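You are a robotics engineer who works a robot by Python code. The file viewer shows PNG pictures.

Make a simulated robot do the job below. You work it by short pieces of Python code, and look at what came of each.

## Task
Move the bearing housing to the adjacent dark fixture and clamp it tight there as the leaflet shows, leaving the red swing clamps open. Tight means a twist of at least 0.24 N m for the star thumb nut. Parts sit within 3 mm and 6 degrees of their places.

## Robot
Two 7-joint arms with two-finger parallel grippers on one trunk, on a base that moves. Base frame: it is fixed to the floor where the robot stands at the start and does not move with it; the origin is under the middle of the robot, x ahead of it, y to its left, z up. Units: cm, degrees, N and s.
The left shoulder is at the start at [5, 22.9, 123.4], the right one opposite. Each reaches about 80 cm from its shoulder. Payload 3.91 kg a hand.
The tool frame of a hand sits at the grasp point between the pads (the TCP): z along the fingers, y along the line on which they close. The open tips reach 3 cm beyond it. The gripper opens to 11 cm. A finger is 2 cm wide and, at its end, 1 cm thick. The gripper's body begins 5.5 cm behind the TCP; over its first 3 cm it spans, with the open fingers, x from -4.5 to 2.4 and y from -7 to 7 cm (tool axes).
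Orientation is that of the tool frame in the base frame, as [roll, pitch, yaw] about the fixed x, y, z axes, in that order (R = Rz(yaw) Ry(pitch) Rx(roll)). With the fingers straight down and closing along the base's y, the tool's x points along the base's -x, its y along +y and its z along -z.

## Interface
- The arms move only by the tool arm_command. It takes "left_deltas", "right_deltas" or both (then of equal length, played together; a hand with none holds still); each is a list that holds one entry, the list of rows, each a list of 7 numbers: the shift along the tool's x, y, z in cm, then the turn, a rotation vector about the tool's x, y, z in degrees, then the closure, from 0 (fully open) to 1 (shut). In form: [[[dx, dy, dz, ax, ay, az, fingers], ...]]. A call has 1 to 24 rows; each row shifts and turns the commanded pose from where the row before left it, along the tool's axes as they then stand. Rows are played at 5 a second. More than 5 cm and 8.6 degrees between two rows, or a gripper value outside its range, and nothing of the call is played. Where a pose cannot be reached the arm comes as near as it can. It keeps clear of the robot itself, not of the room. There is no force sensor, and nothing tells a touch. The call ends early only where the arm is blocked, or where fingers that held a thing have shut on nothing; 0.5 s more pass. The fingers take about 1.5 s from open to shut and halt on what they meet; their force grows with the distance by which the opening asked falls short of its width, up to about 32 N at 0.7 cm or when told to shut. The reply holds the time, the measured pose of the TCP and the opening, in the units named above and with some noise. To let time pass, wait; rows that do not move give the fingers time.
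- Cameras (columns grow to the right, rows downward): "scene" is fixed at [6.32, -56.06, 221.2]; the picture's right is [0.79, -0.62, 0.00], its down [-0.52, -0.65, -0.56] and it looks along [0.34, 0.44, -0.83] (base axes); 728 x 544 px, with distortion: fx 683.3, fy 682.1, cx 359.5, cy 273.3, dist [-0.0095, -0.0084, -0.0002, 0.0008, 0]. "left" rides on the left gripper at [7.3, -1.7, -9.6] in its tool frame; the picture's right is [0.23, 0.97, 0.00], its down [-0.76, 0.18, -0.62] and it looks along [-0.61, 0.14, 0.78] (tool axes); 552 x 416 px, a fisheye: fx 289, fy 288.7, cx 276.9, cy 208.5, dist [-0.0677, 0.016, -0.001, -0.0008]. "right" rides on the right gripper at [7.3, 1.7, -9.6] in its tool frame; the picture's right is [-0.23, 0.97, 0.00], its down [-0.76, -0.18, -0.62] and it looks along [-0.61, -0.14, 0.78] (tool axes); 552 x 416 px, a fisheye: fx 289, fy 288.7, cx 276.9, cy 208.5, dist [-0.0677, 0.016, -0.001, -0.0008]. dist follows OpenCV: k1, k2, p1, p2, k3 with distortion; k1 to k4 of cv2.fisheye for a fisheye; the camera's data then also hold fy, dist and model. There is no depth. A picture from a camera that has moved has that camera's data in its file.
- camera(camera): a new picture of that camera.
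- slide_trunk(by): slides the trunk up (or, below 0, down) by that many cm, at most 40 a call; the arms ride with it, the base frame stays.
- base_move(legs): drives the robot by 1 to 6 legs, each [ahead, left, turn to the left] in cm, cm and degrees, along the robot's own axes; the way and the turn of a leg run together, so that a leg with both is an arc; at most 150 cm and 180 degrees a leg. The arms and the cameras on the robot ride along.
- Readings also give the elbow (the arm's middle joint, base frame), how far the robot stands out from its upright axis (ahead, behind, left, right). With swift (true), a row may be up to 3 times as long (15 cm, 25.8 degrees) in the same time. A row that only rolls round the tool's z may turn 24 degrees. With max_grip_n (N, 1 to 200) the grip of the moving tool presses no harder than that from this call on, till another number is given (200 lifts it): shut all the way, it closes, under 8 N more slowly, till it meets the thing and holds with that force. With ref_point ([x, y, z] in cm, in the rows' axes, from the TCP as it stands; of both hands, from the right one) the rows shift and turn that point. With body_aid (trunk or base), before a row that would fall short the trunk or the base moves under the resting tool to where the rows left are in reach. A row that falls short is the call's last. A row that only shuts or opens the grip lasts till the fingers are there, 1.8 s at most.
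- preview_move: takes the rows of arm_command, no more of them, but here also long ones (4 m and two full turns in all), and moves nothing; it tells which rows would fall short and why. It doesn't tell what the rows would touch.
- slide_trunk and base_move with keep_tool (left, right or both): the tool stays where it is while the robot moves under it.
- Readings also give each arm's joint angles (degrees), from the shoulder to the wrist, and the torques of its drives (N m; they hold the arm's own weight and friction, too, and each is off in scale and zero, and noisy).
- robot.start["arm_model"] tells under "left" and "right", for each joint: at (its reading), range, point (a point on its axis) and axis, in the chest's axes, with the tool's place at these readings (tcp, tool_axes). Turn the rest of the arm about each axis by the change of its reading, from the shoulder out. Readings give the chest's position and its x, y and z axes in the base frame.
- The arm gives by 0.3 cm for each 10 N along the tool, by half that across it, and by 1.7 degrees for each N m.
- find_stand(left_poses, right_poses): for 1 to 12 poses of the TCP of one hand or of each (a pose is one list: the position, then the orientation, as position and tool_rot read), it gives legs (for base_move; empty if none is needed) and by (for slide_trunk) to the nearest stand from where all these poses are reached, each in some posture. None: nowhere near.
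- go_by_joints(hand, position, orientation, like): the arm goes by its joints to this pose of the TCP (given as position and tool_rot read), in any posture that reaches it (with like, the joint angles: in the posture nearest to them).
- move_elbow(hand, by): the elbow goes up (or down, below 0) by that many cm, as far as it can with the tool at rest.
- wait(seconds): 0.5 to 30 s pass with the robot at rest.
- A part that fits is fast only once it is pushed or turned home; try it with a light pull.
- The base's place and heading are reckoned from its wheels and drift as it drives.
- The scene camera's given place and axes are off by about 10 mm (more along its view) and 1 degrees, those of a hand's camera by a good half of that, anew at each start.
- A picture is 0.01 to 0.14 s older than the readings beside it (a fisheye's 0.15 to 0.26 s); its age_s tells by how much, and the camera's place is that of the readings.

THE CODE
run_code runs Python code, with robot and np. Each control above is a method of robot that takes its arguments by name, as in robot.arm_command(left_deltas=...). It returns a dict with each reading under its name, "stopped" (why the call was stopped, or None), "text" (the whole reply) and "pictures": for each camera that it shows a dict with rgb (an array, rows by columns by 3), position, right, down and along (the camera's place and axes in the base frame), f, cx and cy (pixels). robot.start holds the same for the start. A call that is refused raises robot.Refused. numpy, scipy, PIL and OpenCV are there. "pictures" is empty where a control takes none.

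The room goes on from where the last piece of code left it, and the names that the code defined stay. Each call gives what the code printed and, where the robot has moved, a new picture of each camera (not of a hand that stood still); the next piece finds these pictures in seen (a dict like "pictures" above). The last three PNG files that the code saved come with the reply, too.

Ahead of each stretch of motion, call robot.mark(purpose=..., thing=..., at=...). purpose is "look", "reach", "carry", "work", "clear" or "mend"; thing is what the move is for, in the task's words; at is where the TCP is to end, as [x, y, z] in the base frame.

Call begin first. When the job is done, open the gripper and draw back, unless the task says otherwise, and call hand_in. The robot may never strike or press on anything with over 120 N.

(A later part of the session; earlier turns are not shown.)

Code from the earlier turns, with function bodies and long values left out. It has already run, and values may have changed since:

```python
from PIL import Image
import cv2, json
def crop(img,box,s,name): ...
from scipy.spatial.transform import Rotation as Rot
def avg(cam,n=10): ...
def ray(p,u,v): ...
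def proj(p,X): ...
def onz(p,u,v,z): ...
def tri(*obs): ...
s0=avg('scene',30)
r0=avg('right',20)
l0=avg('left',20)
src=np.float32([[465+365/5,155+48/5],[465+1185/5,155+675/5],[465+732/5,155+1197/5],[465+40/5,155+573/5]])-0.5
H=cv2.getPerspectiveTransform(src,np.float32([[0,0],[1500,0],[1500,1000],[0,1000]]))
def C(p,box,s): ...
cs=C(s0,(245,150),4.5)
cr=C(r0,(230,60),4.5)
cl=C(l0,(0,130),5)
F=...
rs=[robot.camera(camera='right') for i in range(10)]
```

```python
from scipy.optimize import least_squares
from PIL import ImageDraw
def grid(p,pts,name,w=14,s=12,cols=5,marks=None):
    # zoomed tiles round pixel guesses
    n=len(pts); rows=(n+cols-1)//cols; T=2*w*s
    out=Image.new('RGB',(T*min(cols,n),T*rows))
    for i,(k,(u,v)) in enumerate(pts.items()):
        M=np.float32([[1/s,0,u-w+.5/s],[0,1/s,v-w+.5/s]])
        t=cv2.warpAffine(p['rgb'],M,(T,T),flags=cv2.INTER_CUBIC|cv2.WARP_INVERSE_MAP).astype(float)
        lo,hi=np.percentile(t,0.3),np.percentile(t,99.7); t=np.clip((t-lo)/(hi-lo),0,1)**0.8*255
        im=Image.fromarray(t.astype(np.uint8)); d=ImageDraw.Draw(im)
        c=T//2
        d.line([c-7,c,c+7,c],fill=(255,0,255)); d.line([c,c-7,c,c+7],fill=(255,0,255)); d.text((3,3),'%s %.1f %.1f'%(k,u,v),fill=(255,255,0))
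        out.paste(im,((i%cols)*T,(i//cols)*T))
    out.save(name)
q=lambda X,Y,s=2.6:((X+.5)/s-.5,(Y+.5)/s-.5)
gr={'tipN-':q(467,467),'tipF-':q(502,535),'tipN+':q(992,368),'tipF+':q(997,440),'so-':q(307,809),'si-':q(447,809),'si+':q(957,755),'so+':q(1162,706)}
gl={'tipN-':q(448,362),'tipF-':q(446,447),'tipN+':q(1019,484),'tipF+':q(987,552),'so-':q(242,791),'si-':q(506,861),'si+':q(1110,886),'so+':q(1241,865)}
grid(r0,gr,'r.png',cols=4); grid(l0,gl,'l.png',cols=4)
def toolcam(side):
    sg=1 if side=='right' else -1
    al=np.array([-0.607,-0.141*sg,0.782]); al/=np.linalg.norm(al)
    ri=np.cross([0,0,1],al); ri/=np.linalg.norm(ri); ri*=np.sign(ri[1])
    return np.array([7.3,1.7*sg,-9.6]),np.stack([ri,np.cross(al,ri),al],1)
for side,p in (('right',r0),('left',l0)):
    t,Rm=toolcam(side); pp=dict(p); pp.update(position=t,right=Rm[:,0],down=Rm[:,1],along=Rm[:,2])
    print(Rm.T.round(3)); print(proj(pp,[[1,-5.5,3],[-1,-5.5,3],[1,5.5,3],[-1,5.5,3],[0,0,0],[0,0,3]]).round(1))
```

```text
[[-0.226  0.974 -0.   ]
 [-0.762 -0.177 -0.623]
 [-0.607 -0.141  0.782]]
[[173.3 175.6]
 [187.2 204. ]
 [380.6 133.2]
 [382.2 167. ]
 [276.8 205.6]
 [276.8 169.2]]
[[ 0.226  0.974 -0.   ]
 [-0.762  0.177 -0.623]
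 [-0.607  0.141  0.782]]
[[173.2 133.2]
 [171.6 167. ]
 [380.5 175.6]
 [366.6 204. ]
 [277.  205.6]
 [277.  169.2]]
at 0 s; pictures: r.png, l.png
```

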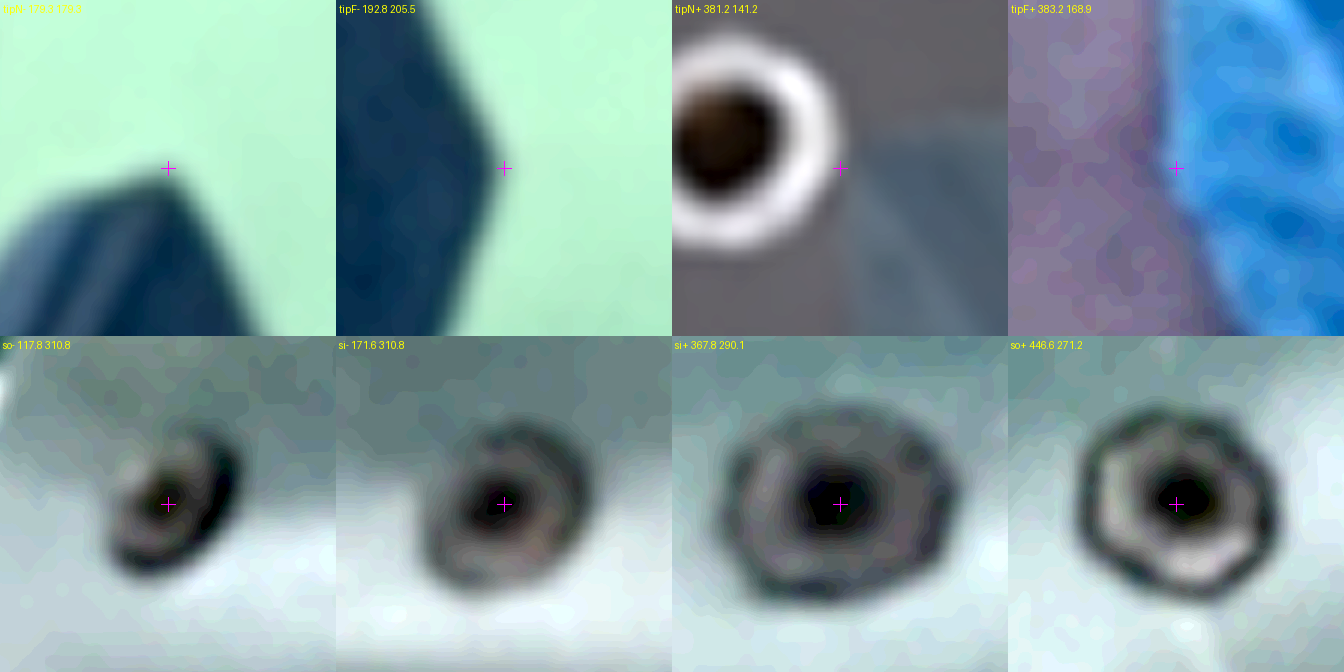

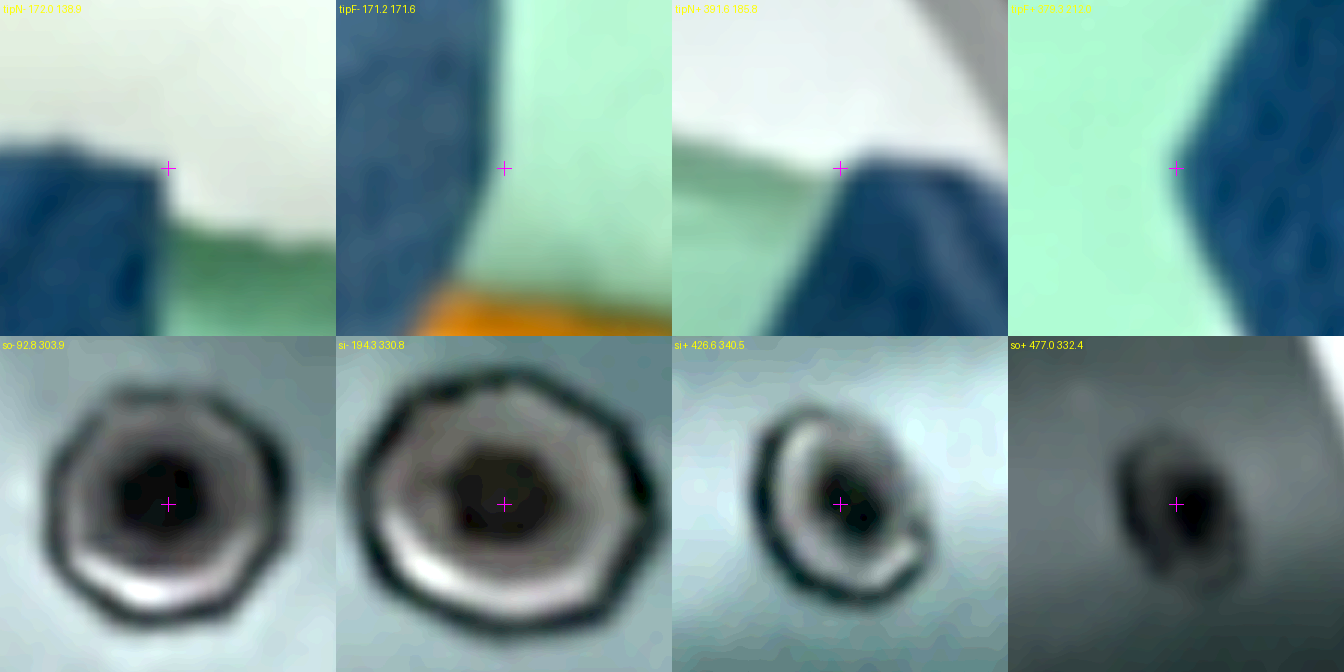

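```python
from scipy.sparse import lil_matrix
def camR(p): 
    M=np.stack([p['right'],p['down'],p['along']],1); U,_,Vt=np.linalg.svd(M); return U@Vt
def tool_from_pic(p,side):
    t,Rm=toolcam(side); R=camR(p)@Rm.T; return p['position']-R@t,R
SH={}   # shots
def addshot(name,side,p,pos=None,R=None,sig=0.06):
    if side!='scene':
        pp,RR=tool_from_pic(p,side)
        pos=pp if pos is None else np.array(pos,float); R=RR if R is None else R
    SH[name]=dict(side=side,p=p,pos=pos,R=R,sig=sig,d=np.zeros(6))
MD={'scene':np.zeros(6),'right':np.zeros(6),'left':np.zeros(6)}
HG=np.array([0.9,3.0,2.4,-6.5,2.0,4.0]); HG0=HG.copy(); HGS=np.array([0.15,0.1,0.15,1.5,2,2])
TC={s:toolcam(s) for s in ('left','right')}
def setcam(p,pos,R):
    q=dict(p); q.update(position=pos,right=R[:,0],down=R[:,1],along=R[:,2]); return q
def rv(d): return cv2.Rodrigues(np.radians(np.array(d,float)))[0]
def mount(side,md=None):
    d=(md or MD)[side]; t,Rm=TC[side]; return t+Rm@d[:3],Rm@rv(d[3:])
def cam(name,md=None,d=None):
    s=SH[name]; md=md or MD
    if s['side']=='scene':
        R=camR(s['p']); e=md['scene']; return setcam(s['p'],s['p']['position']+R@e[:3],R@rv(e[3:]))
    d=s['d'] if d is None else d
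    t,Rm=mount(s['side'],md); R=rv(d[3:])@s['R']
    return setcam(s['p'],s['pos']+d[:3]+R@t,R@Rm)
def tcam(side,p=None,md=None):
    t,Rm=mount(side,md); return setcam(p or (r0 if side=='right' else l0),t,Rm)
OBS={} # point -> {shot:(u,v,sig)}
PT={}
def ob(pt,shot,u,v,sig=0.5): OBS.setdefault(pt,{})[shot]=(u,v,sig)
HOBS=[] # side,key,halfopen,u,v,sig
def handpt(k,h,g):
    sg=1 if k[-1]=='+' else -1
    return {'tipN':[g[0],sg*h,g[1]],'tipF':[-g[0],sg*h,g[1]],'si':[g[2],sg*g[4],g[3]],'so':[g[2],sg*g[5],g[3]]}[k[:-1]]
CONS=[] # functions of PT dict -> residual list
def BA(verbose=True):
    names=[k for k in OBS if len(OBS[k])>=2]
    for k in names:
        if k not in PT: PT[k]=tri(*[(cam(s),o[0],o[1]) for s,o in OBS[k].items()])[0]
    used=sorted({s for k in names for s in OBS[k]}); hs=[s for s in used if SH[s]['side']!='scene']
    byshot={s:[k for k in names if s in OBS[k]] for s in used}
    x0=np.concatenate([MD['scene'],MD['right'],MD['left'],HG]+[SH[s]['d'] for s in hs]+[PT[k] for k in names])
    def unpack(x):
        md={'scene':x[:6],'right':x[6:12],'left':x[12:18]}; g=x[18:24]
        ds={s:x[24+6*i:30+6*i] for i,s in enumerate(hs)}; o=24+6*len(hs)
        return md,g,ds,{k:x[o+3*i:o+3*i+3] for i,k in enumerate(names)}
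    def f(x,rep=False):
        md,g,ds,P=unpack(x)
        r=[md['scene']/[1,1,2,1,1,1],md['right']/[.5,.5,.8,.6,.6,.6],md['left']/[.5,.5,.8,.6,.6,.6],(g-HG0)/HGS]
        for s in hs: r.append(ds[s]/np.array([SH[s]['sig']]*3+[0.06]*3))
        for s in used:
            o=np.array([OBS[k][s] for k in byshot[s]]); e=proj(cam(s,md,ds.get(s)),[P[k] for k in byshot[s]])-o[:,:2]
            r.append((e/o[:,2:]).ravel())
            if rep:
                bad=[(k,ee.round(1).tolist()) for k,ee,oo in zip(byshot[s],e,o) if np.hypot(*ee)>2.5*oo[2]]
                if verbose or bad: print(s,'rms %.2f'%np.sqrt((e**2).mean()),bad)
        for side in ('right','left'):
            h=[a for a in HOBS if a[0]==side]; o=np.array([a[3:] for a in h])
            e=proj(tcam(side,None,md),[handpt(a[1],a[2],g) for a in h])-o[:,:2]; r.append((e/o[:,2:]).ravel())
            if rep and verbose: print(side,'hand rms %.2f'%np.sqrt((e**2).mean()))
        for c in CONS:
            try: r.append(np.atleast_1d(c(P)))
            except KeyError: pass
        return np.concatenate(r)
    res=least_squares(f,x0,loss='soft_l1',f_scale=2.0,x_scale='jac',max_nfev=60)
    md,g,ds,P=unpack(res.x); MD.update(md); HG[:]=g; PT.update(P)
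    for s in hs: SH[s]['d']=ds[s]
    f(res.x,True)
    sd=np.sqrt(np.diag(np.linalg.pinv(res.jac.T@res.jac))); global SD; SD=unpack(sd)
    if verbose:
        for k in MD: print(k,MD[k].round(2),SD[0][k].round(2))
        print(HG.round(2))
def showpts(keys=None):
    for k in (keys or PT): print(k,PT[k].round(2),SD[3][k].round(2) if k in SD[3] else '')
def samez(keys,s=0.03):
    def c(P):
        z=np.array([P[k][2] for k in keys if k in P]); return (z-z.mean())/s
    return c
def vert(a,b,s=0.02): return lambda P:(P[a][:2]-P[b][:2])/s
np.set_printoptions(suppress=True,linewidth=160)
addshot('s0','scene',s0); addshot('r0','right',r0,pos=[48.05,-8.92,113.43]); addshot('l0','left',l0,pos=[27.06,51.52,119.2])
for k,(u,v,sg) in {'tipN-':(179.6,179.0,.8),'tipF-':(192.6,205.6,.8),'tipN+':(381.6,138.3,1.2),'tipF+':(382.5,169.5,1.5),'so-':(117.7,310.5,.5),'si-':(171.0,310.6,.5),'si+':(367.3,289.5,.5),'so+':(447.2,270.7,.5)}.items(): HOBS.append(('right',k,5.5,u,v,sg))
for k,(u,v,sg) in {'tipN-':(172.0,139.2,.8),'tipF-':(170.7,172.5,1.2),'tipN+':(392.6,184.0,.8),'tipF+':(378.7,212.0,.8),'so-':(92.3,303.2,.5),'si-':(194.2,330.0,.5),'si+':(427.7,340.7,.5),'so+':(478.0,332.5,.5)}.items(): HOBS.append(('left',k,5.5,u,v,sg))
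nm={id(s0):'s0',id(r0):'r0',id(l0):'l0'}
F['strap1']=[cs(694,70),cr(1229,820)]; del F['strap2']
cr2=C(r0,(60,150),6); cs2=C(s0,(480,330),6)
F['nutR']=[cr2(239,303),cs2(387,932)]
F['brass top']=[cr2(973,655),cs2(308,198)]
F['steel top']=[cr2(841,680),cs2(400,282)]
F['rack screw L']=[cr2(1082,521),cs2(222,201)]
F['orange near right']=[cr(134,247),cl(8,168)]
for k,v in F.items():
    for p,u,w in v: ob(k,nm[id(p)],u,w,1.5 if ('stud' in k or 'top' in k or 'pin' in k) else 0.5)
CONS+= [samez(['small bush','big bush']),samez(['dark screw far right','dark screw near left','dark screw near right','dark screw far left']),
 samez(['small bush','dark screw near left'],0.15),
 samez(['bright near right','bright near left','bright far left','bright far right']),samez(['orange far right','orange near left','orange far left','orange near right']),
 vert('stud R top','stud R base'),vert('stud L top','stud L base')]
BA(); showpts()
```

```text
l0 rms 0.50 []
r0 rms 0.26 []
s0 rms 0.21 []
right hand rms 0.44
left hand rms 0.33
scene [ 0.11 -0.4  -0.35  0.71 -0.62  0.7 ] [0.81 0.76 0.67 0.28 0.31 0.18]
right [-0.15 -0.23 -0.49 -0.51 -0.29 -0.04] [0.04 0.1  0.1  0.32 0.18 0.12]
left [-0.44 -0.44  1.02  0.22  0.28  0.18] [0.04 0.09 0.09 0.25 0.13 0.09]
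[ 0.94  2.98  2.36 -6.36  2.43  4.43]
small bush [68.75  1.34 89.75] [0.25 0.13 0.26]
big bush [58.    1.31 89.75] [0.19 0.12 0.26]
dark screw far right [71.15 -9.78 89.82] [0.28 0.16 0.24]
dark screw near left [55.71 12.45 89.83] [0.19 0.13 0.24]
dark screw near right [55.9  -9.85 89.82] [0.18 0.13 0.24]
orange far right [ 74.45 -12.5   87.67] [0.3  0.18 0.26]
bright near right [55.62 18.16 89.99] [0.19 0.12 0.23]
bright near left [55.42 40.39 90.  ] [0.22 0.13 0.23]
bright far left [70.64 40.44 90.  ] [0.29 0.15 0.23]
orange near left [51.98 43.21 87.66] [0.21 0.13 0.26]
orange far left [74.05 43.27 87.66] [0.32 0.16 0.26]
housing top [63.24 29.43 98.56] [0.63 0.85 0.8 ]
brass pin bright [68.7  29.22 92.04] [0.82 0.98 1.09]
stud R top [63.51 -7.78 94.  ] [0.32 0.17 0.42]
stud R base [63.51 -7.78 89.72] [0.32 0.17 0.46]
stud L top [63.34 10.51 94.13] [0.3  0.21 0.38]
stud L base [63.34 10.51 89.75] [0.3  0.21 0.42]
strap1 [92.82 38.98 86.53] [0.55 0.46 0.6 ]
nutR [ 58.7  -44.85  88.11] [0.24 0.31 0.27]
brass top [ 74.74 -25.41  90.74] [0.5  0.31 0.56]
steel top [ 74.73 -29.73  91.03] [0.48 0.33 0.53]
rack screw L [ 74.64 -22.44  85.93] [0.33 0.22 0.34]
orange near right [ 52.44 -12.63  87.66] [0.18 0.14 0.26]
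at 0 s; pictures: none, as the robot has not moved
```

```python
def ortho(c,x0,x1,y0,y1,z,ppc,name=None,step=None,pts=None,gain=1.0):
    # picture: up=+x, left=+y
    W=int((y1-y0)*ppc);Hh=int((x1-x0)*ppc)
    yy,xx=np.meshgrid(y1-np.arange(W)/ppc,x1-np.arange(Hh)/ppc)
    uv=proj(c,np.stack([xx.ravel(),yy.ravel(),np.full(xx.size,z)],1)).astype(np.float32).reshape(Hh,W,2)
    a=cv2.remap(c['rgb'],uv[...,0],uv[...,1],cv2.INTER_CUBIC)
    im=Image.fromarray(np.clip(a*float(gain),0,255).astype(np.uint8))
    if step:
        d=ImageDraw.Draw(im)
        xs=np.arange(np.ceil(x0/step)*step,x1,step); ys=np.arange(np.ceil(y0/step)*step,y1,step)
        for x in xs:
            d.text((2,(x1-x)*ppc-5),'%g'%x,fill=(255,255,0))
            for y in ys:
                u,v=(y1-y)*ppc,(x1-x)*ppc; d.line([u-2,v,u+2,v],fill=(255,255,0)); d.line([u,v-2,u,v+2],fill=(255,255,0))
        for y in ys: d.text(((y1-y)*ppc-6,2),'%g'%y,fill=(255,255,0))
    if name: im.save(name)
    return im
S=cam('s0')
ortho(S,30,115,-65,85,85.7,10,'s.png',5)
c2=lambda X,Y:(S,)+q(X,Y,2)
for k,o,z in [('tab near left',c2(332,333),85.7),('tab far left',c2(702,138),85.7),('tab far right',c2(1434,715),85.7),('leaf bl',c2(947,540),85.7),('leaf br',c2(1223,787),85.7),('strap1',(S,)+cs(694,70)[1:],86.7),('strap2',(S,)+cs(1076,213)[1:],86.7),('nutL',(S,)+cs(1055,329)[1:],88.1),('leg',c2(485,655),0),('post',c2(425,610),0),('wall',c2(940,335),85.7)]:
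    print(k,onz(*o,z).round(1))
print('tab near right',onz(cam('r0'),*q(155,362),85.7))
cs3=C(S,(285,180),11); crr=C(cam('r0'),(230,60),4.5); cll=C(cam('l0'),(0,130),5)
print('clampR base',onz(*cs3(775,868),90),onz(*crr(1130,432),90))
print('clampL base',onz(*cs3(265,360),90),onz(*cll(866,582),90))
print('clampR top',tri(cs3(772,705),crr(1200,528)))
print('clampL top',tri(cs3(255,195),cll(835,695)))
```

```text
tab near left [44.1 79.5 85.7]
tab far left [108.   79.3  85.7]
tab far right [110.2 -49.1  85.7]
leaf bl [84.9  1.9 85.7]
leaf br [ 85.4 -40.1  85.7]
strap1 [92.7 38.8 86.7]
strap2 [102.4  16.3  86.7]
nutL [94.6 10.3 88.1]
leg [49.2 73.8  0. ]
post [45.6 89.5  0. ]
wall [107.6  26.8  85.7]
tab near right [ 45.15605492 -49.00839777  85.7       ]
clampR base [63.02470449 20.07120911 90.        ] [63.263355   20.60124764 90.        ]
clampL base [62.86144313 38.54239498 90.        ] [63.02902013 38.4365324  90.        ]
clampR top (array([63.12, 19.82, 95.99]), [0.16, 0.16])
clampL top (array([63.16, 38.56, 95.65]), [0.12, 0.12])
at 0 s; pictures: s.png
```

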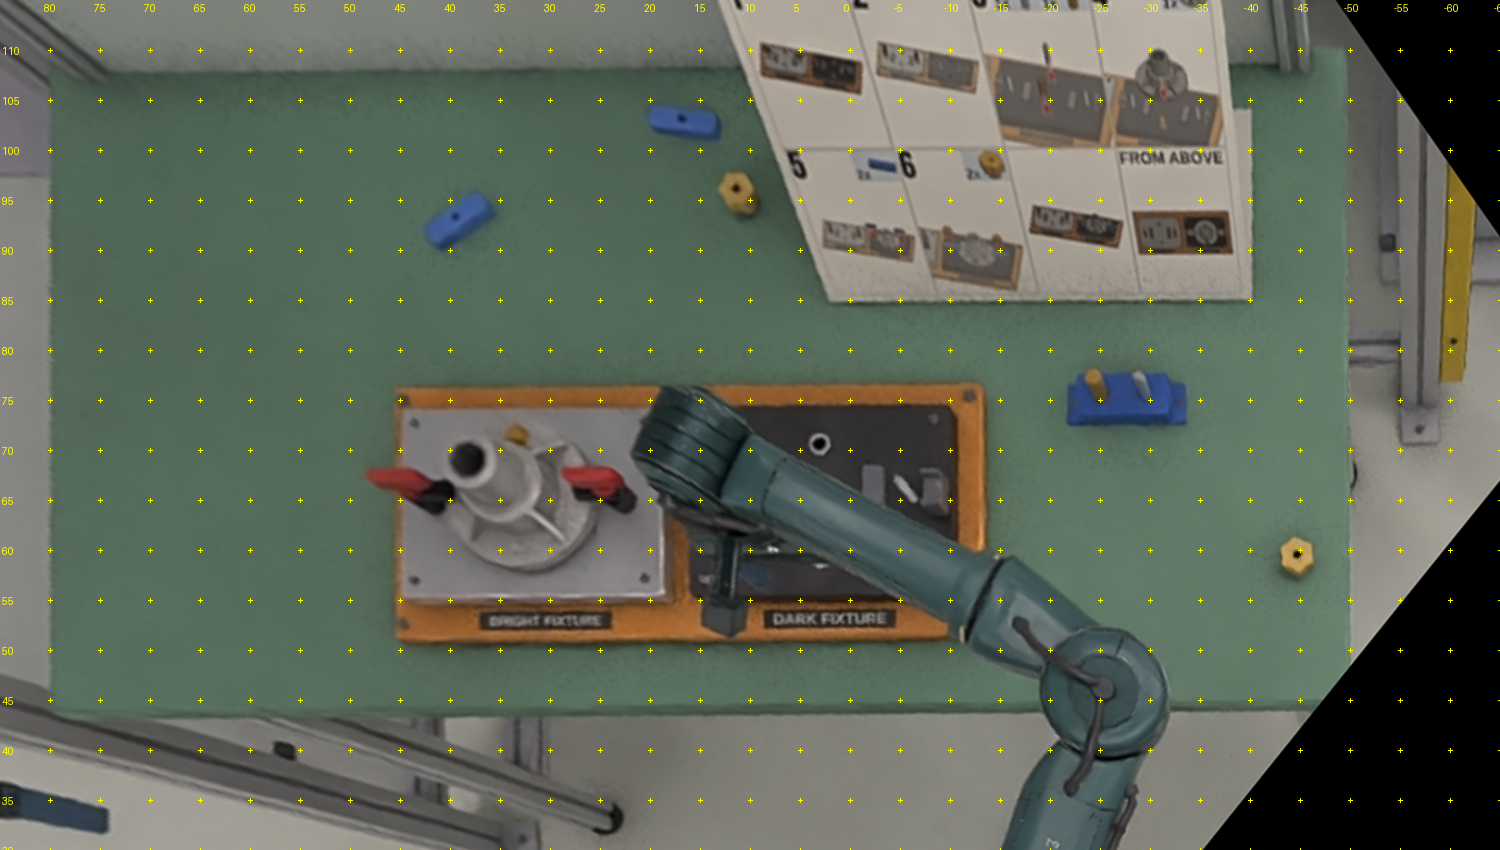

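```python
def overlay(c,box,s,lines,name,labels=None,gain=1.0):
    im=Image.fromarray(np.clip(c['rgb']*float(gain),0,255).astype(np.uint8)).crop(box); im=im.resize((int(im.width*s),int(im.height*s)),Image.BICUBIC); d=ImageDraw.Draw(im)
    cols=[(255,0,255),(0,255,255),(255,255,0),(0,255,0),(255,60,60),(255,255,255)]
    for i,L in enumerate(lines):
        uv=(proj(c,L)-box[:2]+.5)*s-.5
        for u,v in uv: d.ellipse([u-1,v-1,u+1,v+1],fill=cols[i%6])
        if labels: d.text(tuple(uv[-1]+3),labels[i],fill=cols[i%6])
    if name: im.save(name)
    return im
L=[[[x,0,z] for x in range(0,45,5)] for z in (0,30,60,85,105,123)]
overlay(S,(0,220,360,544),4,L,'s.png',['0','30','60','85','105','123'],1.3)
def Rt(yaw=0,tilt=0,roll=0):
    # fingers down; yaw about base z (0: camera on the robot's side); tilt>0: fingers lean forward (away from camera side)
    return Rot.from_euler('z',yaw,degrees=True).as_matrix()@Rot.from_euler('y',-tilt,degrees=True).as_matrix()@Rot.from_euler('x',roll,degrees=True).as_matrix()@np.diag([-1.,1,-1])
def rpy(R): return Rot.from_matrix(R).as_euler('xyz',degrees=True).round(3).tolist()
def pose(p,R): return [float(a) for a in p]+rpy(R)
for t in (0,20,35,50,60):
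    try:
        r=robot.find_stand(left_poses=[pose([102.4-2.3*np.sin(np.radians(t)),16.3,86.6+2.3*np.cos(np.radians(t))],Rt(0,t))]); print(t,r['text'])
    except robot.Refused as e: print(t,e)
r=robot.find_stand(left_poses=[pose([94.6,10.3,89.5],Rt(0,0))]); print(r['text'])
r=robot.find_stand(left_poses=[pose([92.7,38.8,89],Rt(0,0))]); print(r['text'])
```

```text
0 legs: [[22.5, 7.5, 0.0], [0.0, 0.0, -60.0]]
by: -10.0
20 legs: [[22.5, 7.5, 0.0], [0.0, 0.0, -60.0]]
by: -10.0
35 legs: [[22.5, 0.0, 0.0], [0.0, 0.0, -60.0]]
by: -10.0
50 legs: [[22.5, 0.0, 0.0], [0.0, 0.0, -30.0]]
by: -20.0
60 legs: [[30.0, -7.5, 0.0]]
by: -20.0
legs: [[22.5, 0.0, 0.0], [0.0, 0.0, -60.0]]
by: -10.0
legs: [[22.5, 22.5, 0.0], [0.0, 0.0, -60.0]]
by: -10.0
at 0 s; pictures: scene, s.png
```

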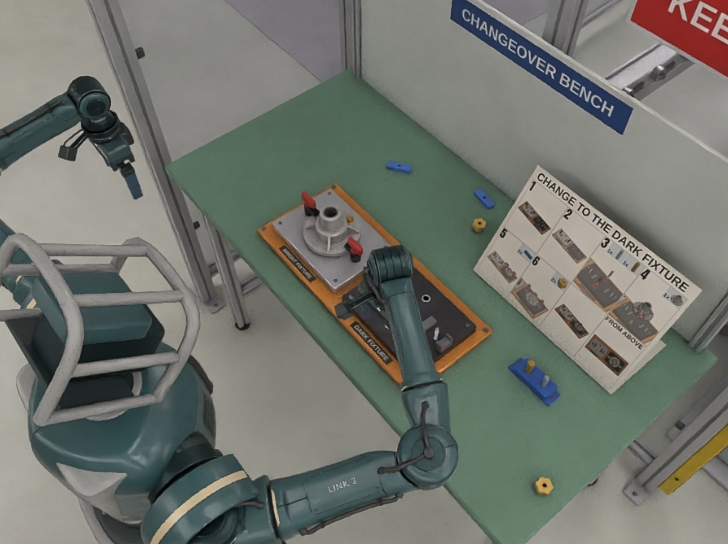

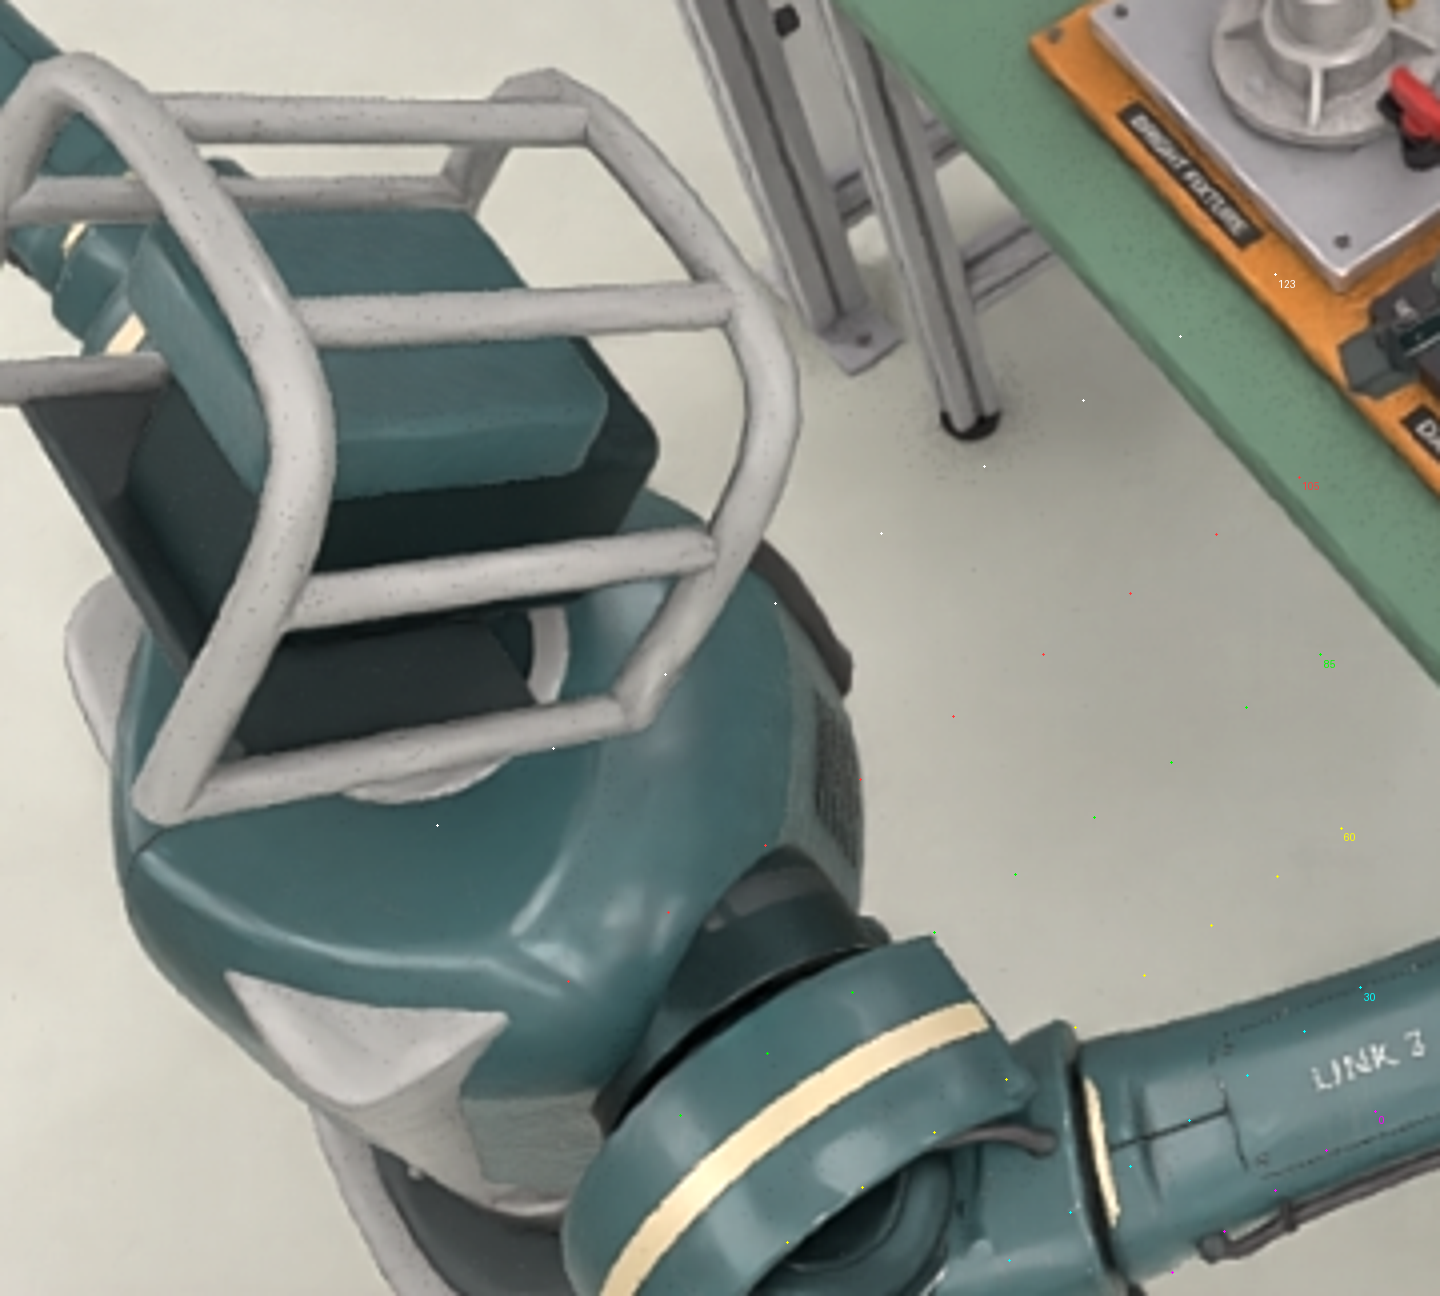

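```python
robot.mark(purpose='reach',thing='red swing clamps',at=[48.1,54.5,119.1])
r=robot.base_move(legs=[[21,3,0]]); print(r['text']); print(r['pictures'].keys())
rA=r
s1=avg('scene',16); r1=avg('right',12); l1=avg('left',12)
for side,p in (('right',r1),('left',l1)):
    pp,RR=tool_from_pic(p,side); print(side,pp.round(2),rpy(RR))
    if side in r['pictures']:
        pp,RR=tool_from_pic(r['pictures'][side],side); print(side,pp.round(2),rpy(RR))
def view(p,name,box=(0,0,552,416),s=2.6,gain=1.0):
    crop(np.clip(p['rgb']*float(gain),0,255).astype(np.uint8),box,s,name)
view(r1,'r.png',(0,0,552,310)); view(l1,'l.png',(0,0,552,330))
```

```text
clock: 2.0
left_position: [48.6, 54.43, 119.13]
left_tool_rot: [-180.0, 0.0, -180.0]
left_opening: 10.99
left_joint angles: [47.0, 114.5, -33.9, 108.4, 110.8, -99.2, 3.9]
left_joint torques: [1.99, 7.75, 5.86, -1.96, -0.02, -0.09, -0.01]
left_elbow: [18.9, 54.85, 132.75]
right_position: [69.77, -5.87, 113.45]
right_tool_rot: [179.9, 0.0, -180.0]
right_opening: 11.01
right_joint angles: [94.2, 25.5, -79.5, 89.2, -86.3, 102.3, -115.5]
right_joint torques: [14.33, -0.08, 8.44, 0.44, 0.16, 0.06, -0.17]
right_elbow: [55.28, -31.46, 125.99]
trunk travel left (down, up): [-45.4, 4.9]
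robot x, y, heading: [21.65, 3.15, -0.2]
stands out: [52.7, 29.5, 58.4, 41.0]
chest position: [21.56, 2.98, 123.32]
chest axes: [[1.0, 0.0005, -0.0005], [-0.0005, 1.0, 0.0], [0.0005, 0.0, 1.0]]
dict_keys([])
right [ 69.71  -5.7  113.34] [-179.997, 0.027, 179.897]
left [ 48.6   54.6  119.25] [-179.898, -0.045, -179.92]
at 2 s; pictures: scene, right, left, r.png, l.png
```

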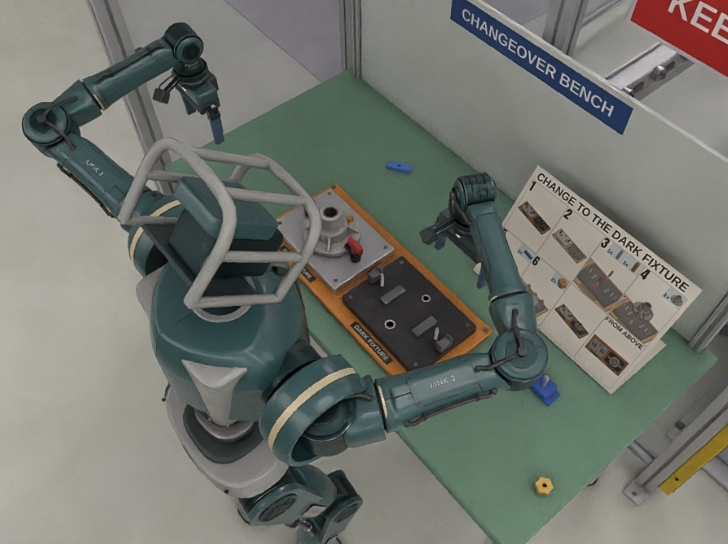

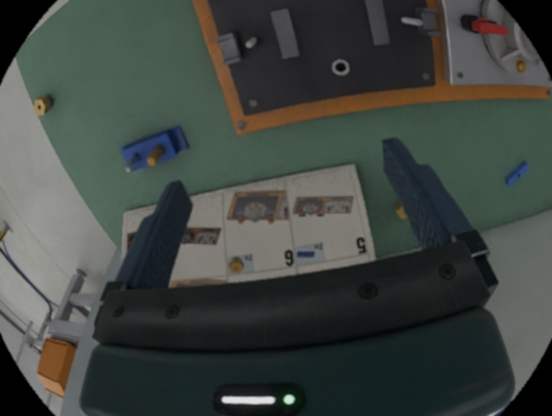

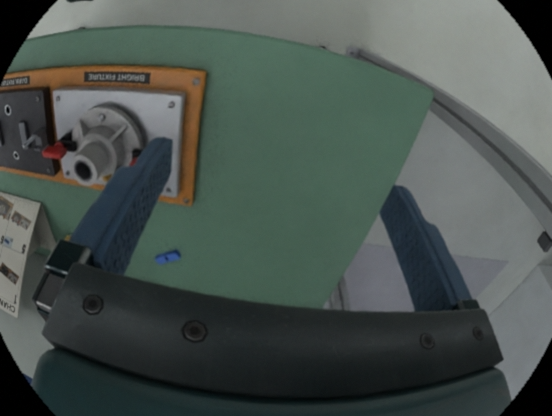

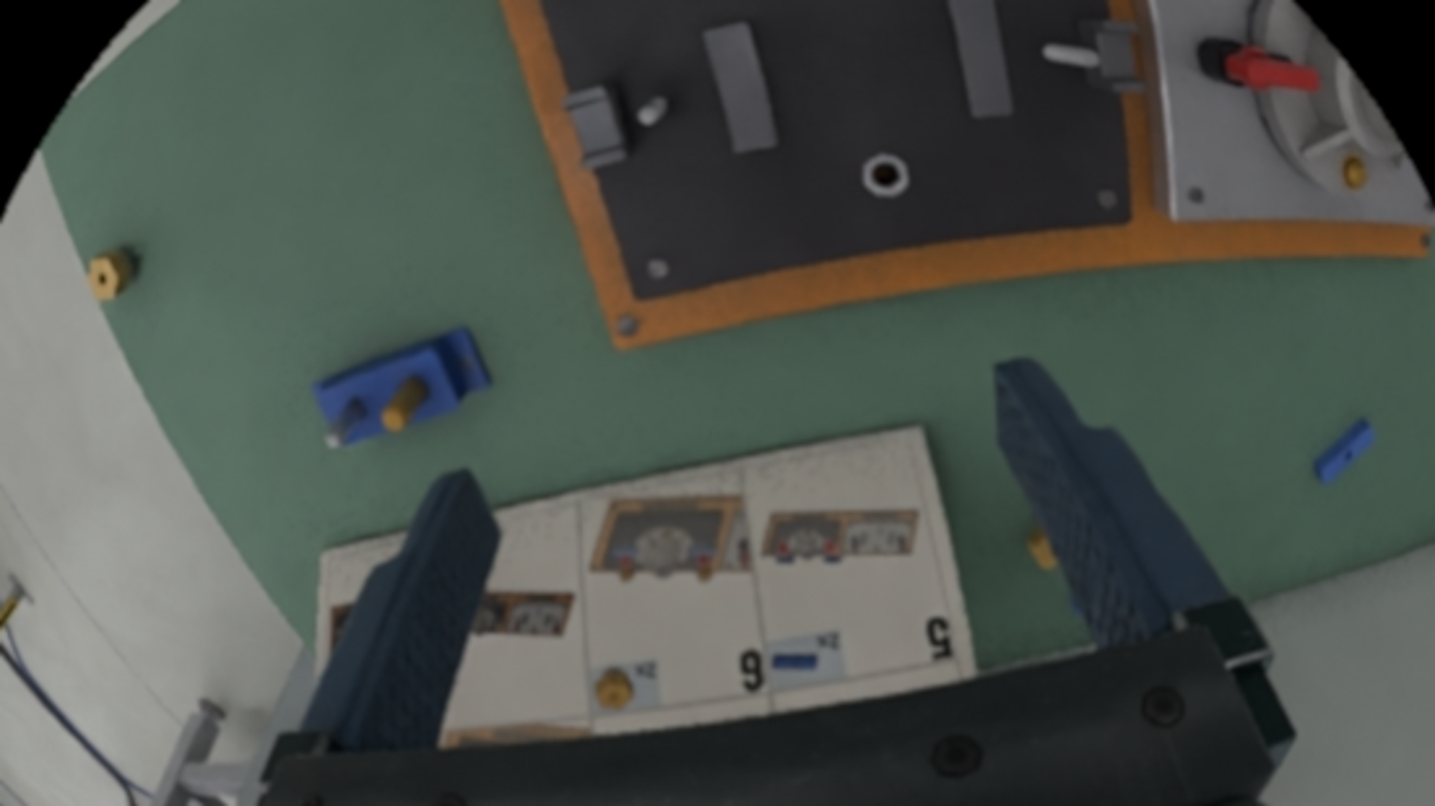

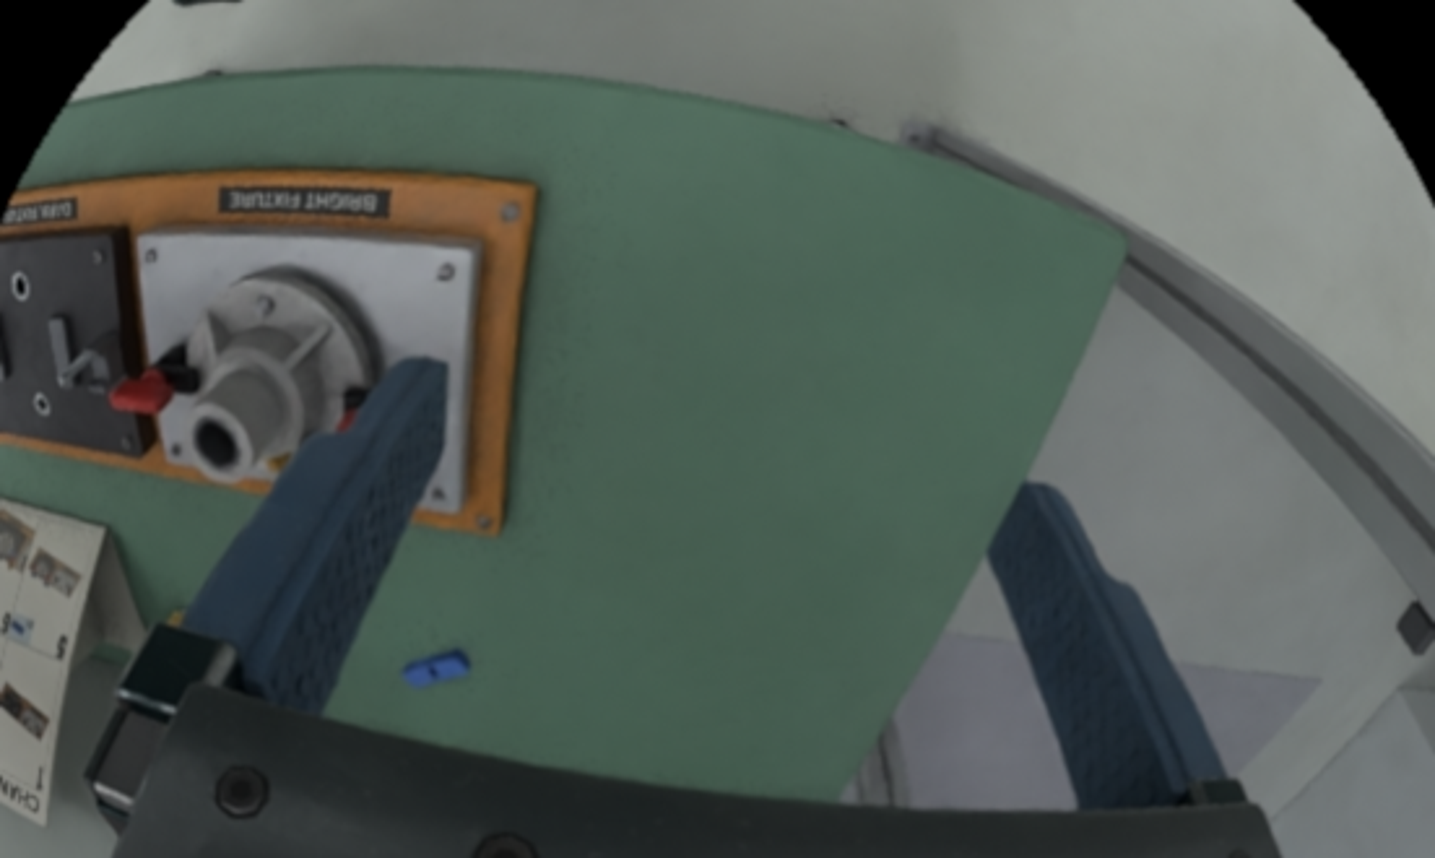

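```python
addshot('s1','scene',s1); addshot('r1','right',r1,pos=[69.73,-5.8,113.41]); addshot('l1','left',l1,pos=[48.6,54.52,119.19])
view(s1,'s.png',(130,300,400,544),5,1.5)
view(s1,'s2.png',(320,240,500,400),7.5,1.4)
L1=C(l1,(0,0),2.6); R1=C(r1,(0,0),2.6)
gl={'big bush':q(21,286),'small bush':q(42,404),'dark screw near left':q(98,257),'dark screw far left':q(126,442),'bright near right':q(151,256),'bright near left':q(447,272),'bright far right':q(176,449),'bright far left':q(438,493),'orange near left':q(510,211),'orange far left':q(484,522),'strap1':q(433,671),'housing top':q(215,443),'steel pin bright':q(264,305)}
gr={'small bush':q(885,175),'dark screw far right':q(657,268),'dark screw far left':q(1107,199),'orange far right':q(627,325),'bright far right':q(1196,195),'strap1':q(1348,455),'nutR':q(102,278),'brass pin bright':q(1356,173),'brass top':q(394,420),'steel top':q(334,440),'rack screw L':q(466,366),'stud R top':q(646,115),'stud L top':q(1094,58),'stud L base':q(1051,53)}
grid(l1,gl,'l.png',w=10,s=12,cols=7); grid(r1,gr,'r.png',w=10,s=12,cols=7)
def stack(names,out):
    ims=[Image.open(n) if isinstance(n,str) else n for n in names]; o=Image.new('RGB',(max(i.width for i in ims),sum(i.height for i in ims))); y=0
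    for i in ims: o.paste(i,(0,y)); y+=i.height
    o.save(out)
stack(['l.png','r.png'],'g.png'); view(s1,'s.png',(130,300,400,544),5,1.5); view(s1,'s2.png',(320,240,500,400),7.5,1.4)
```

```text
at 2 s; pictures: g.png, s.png, s2.png
```

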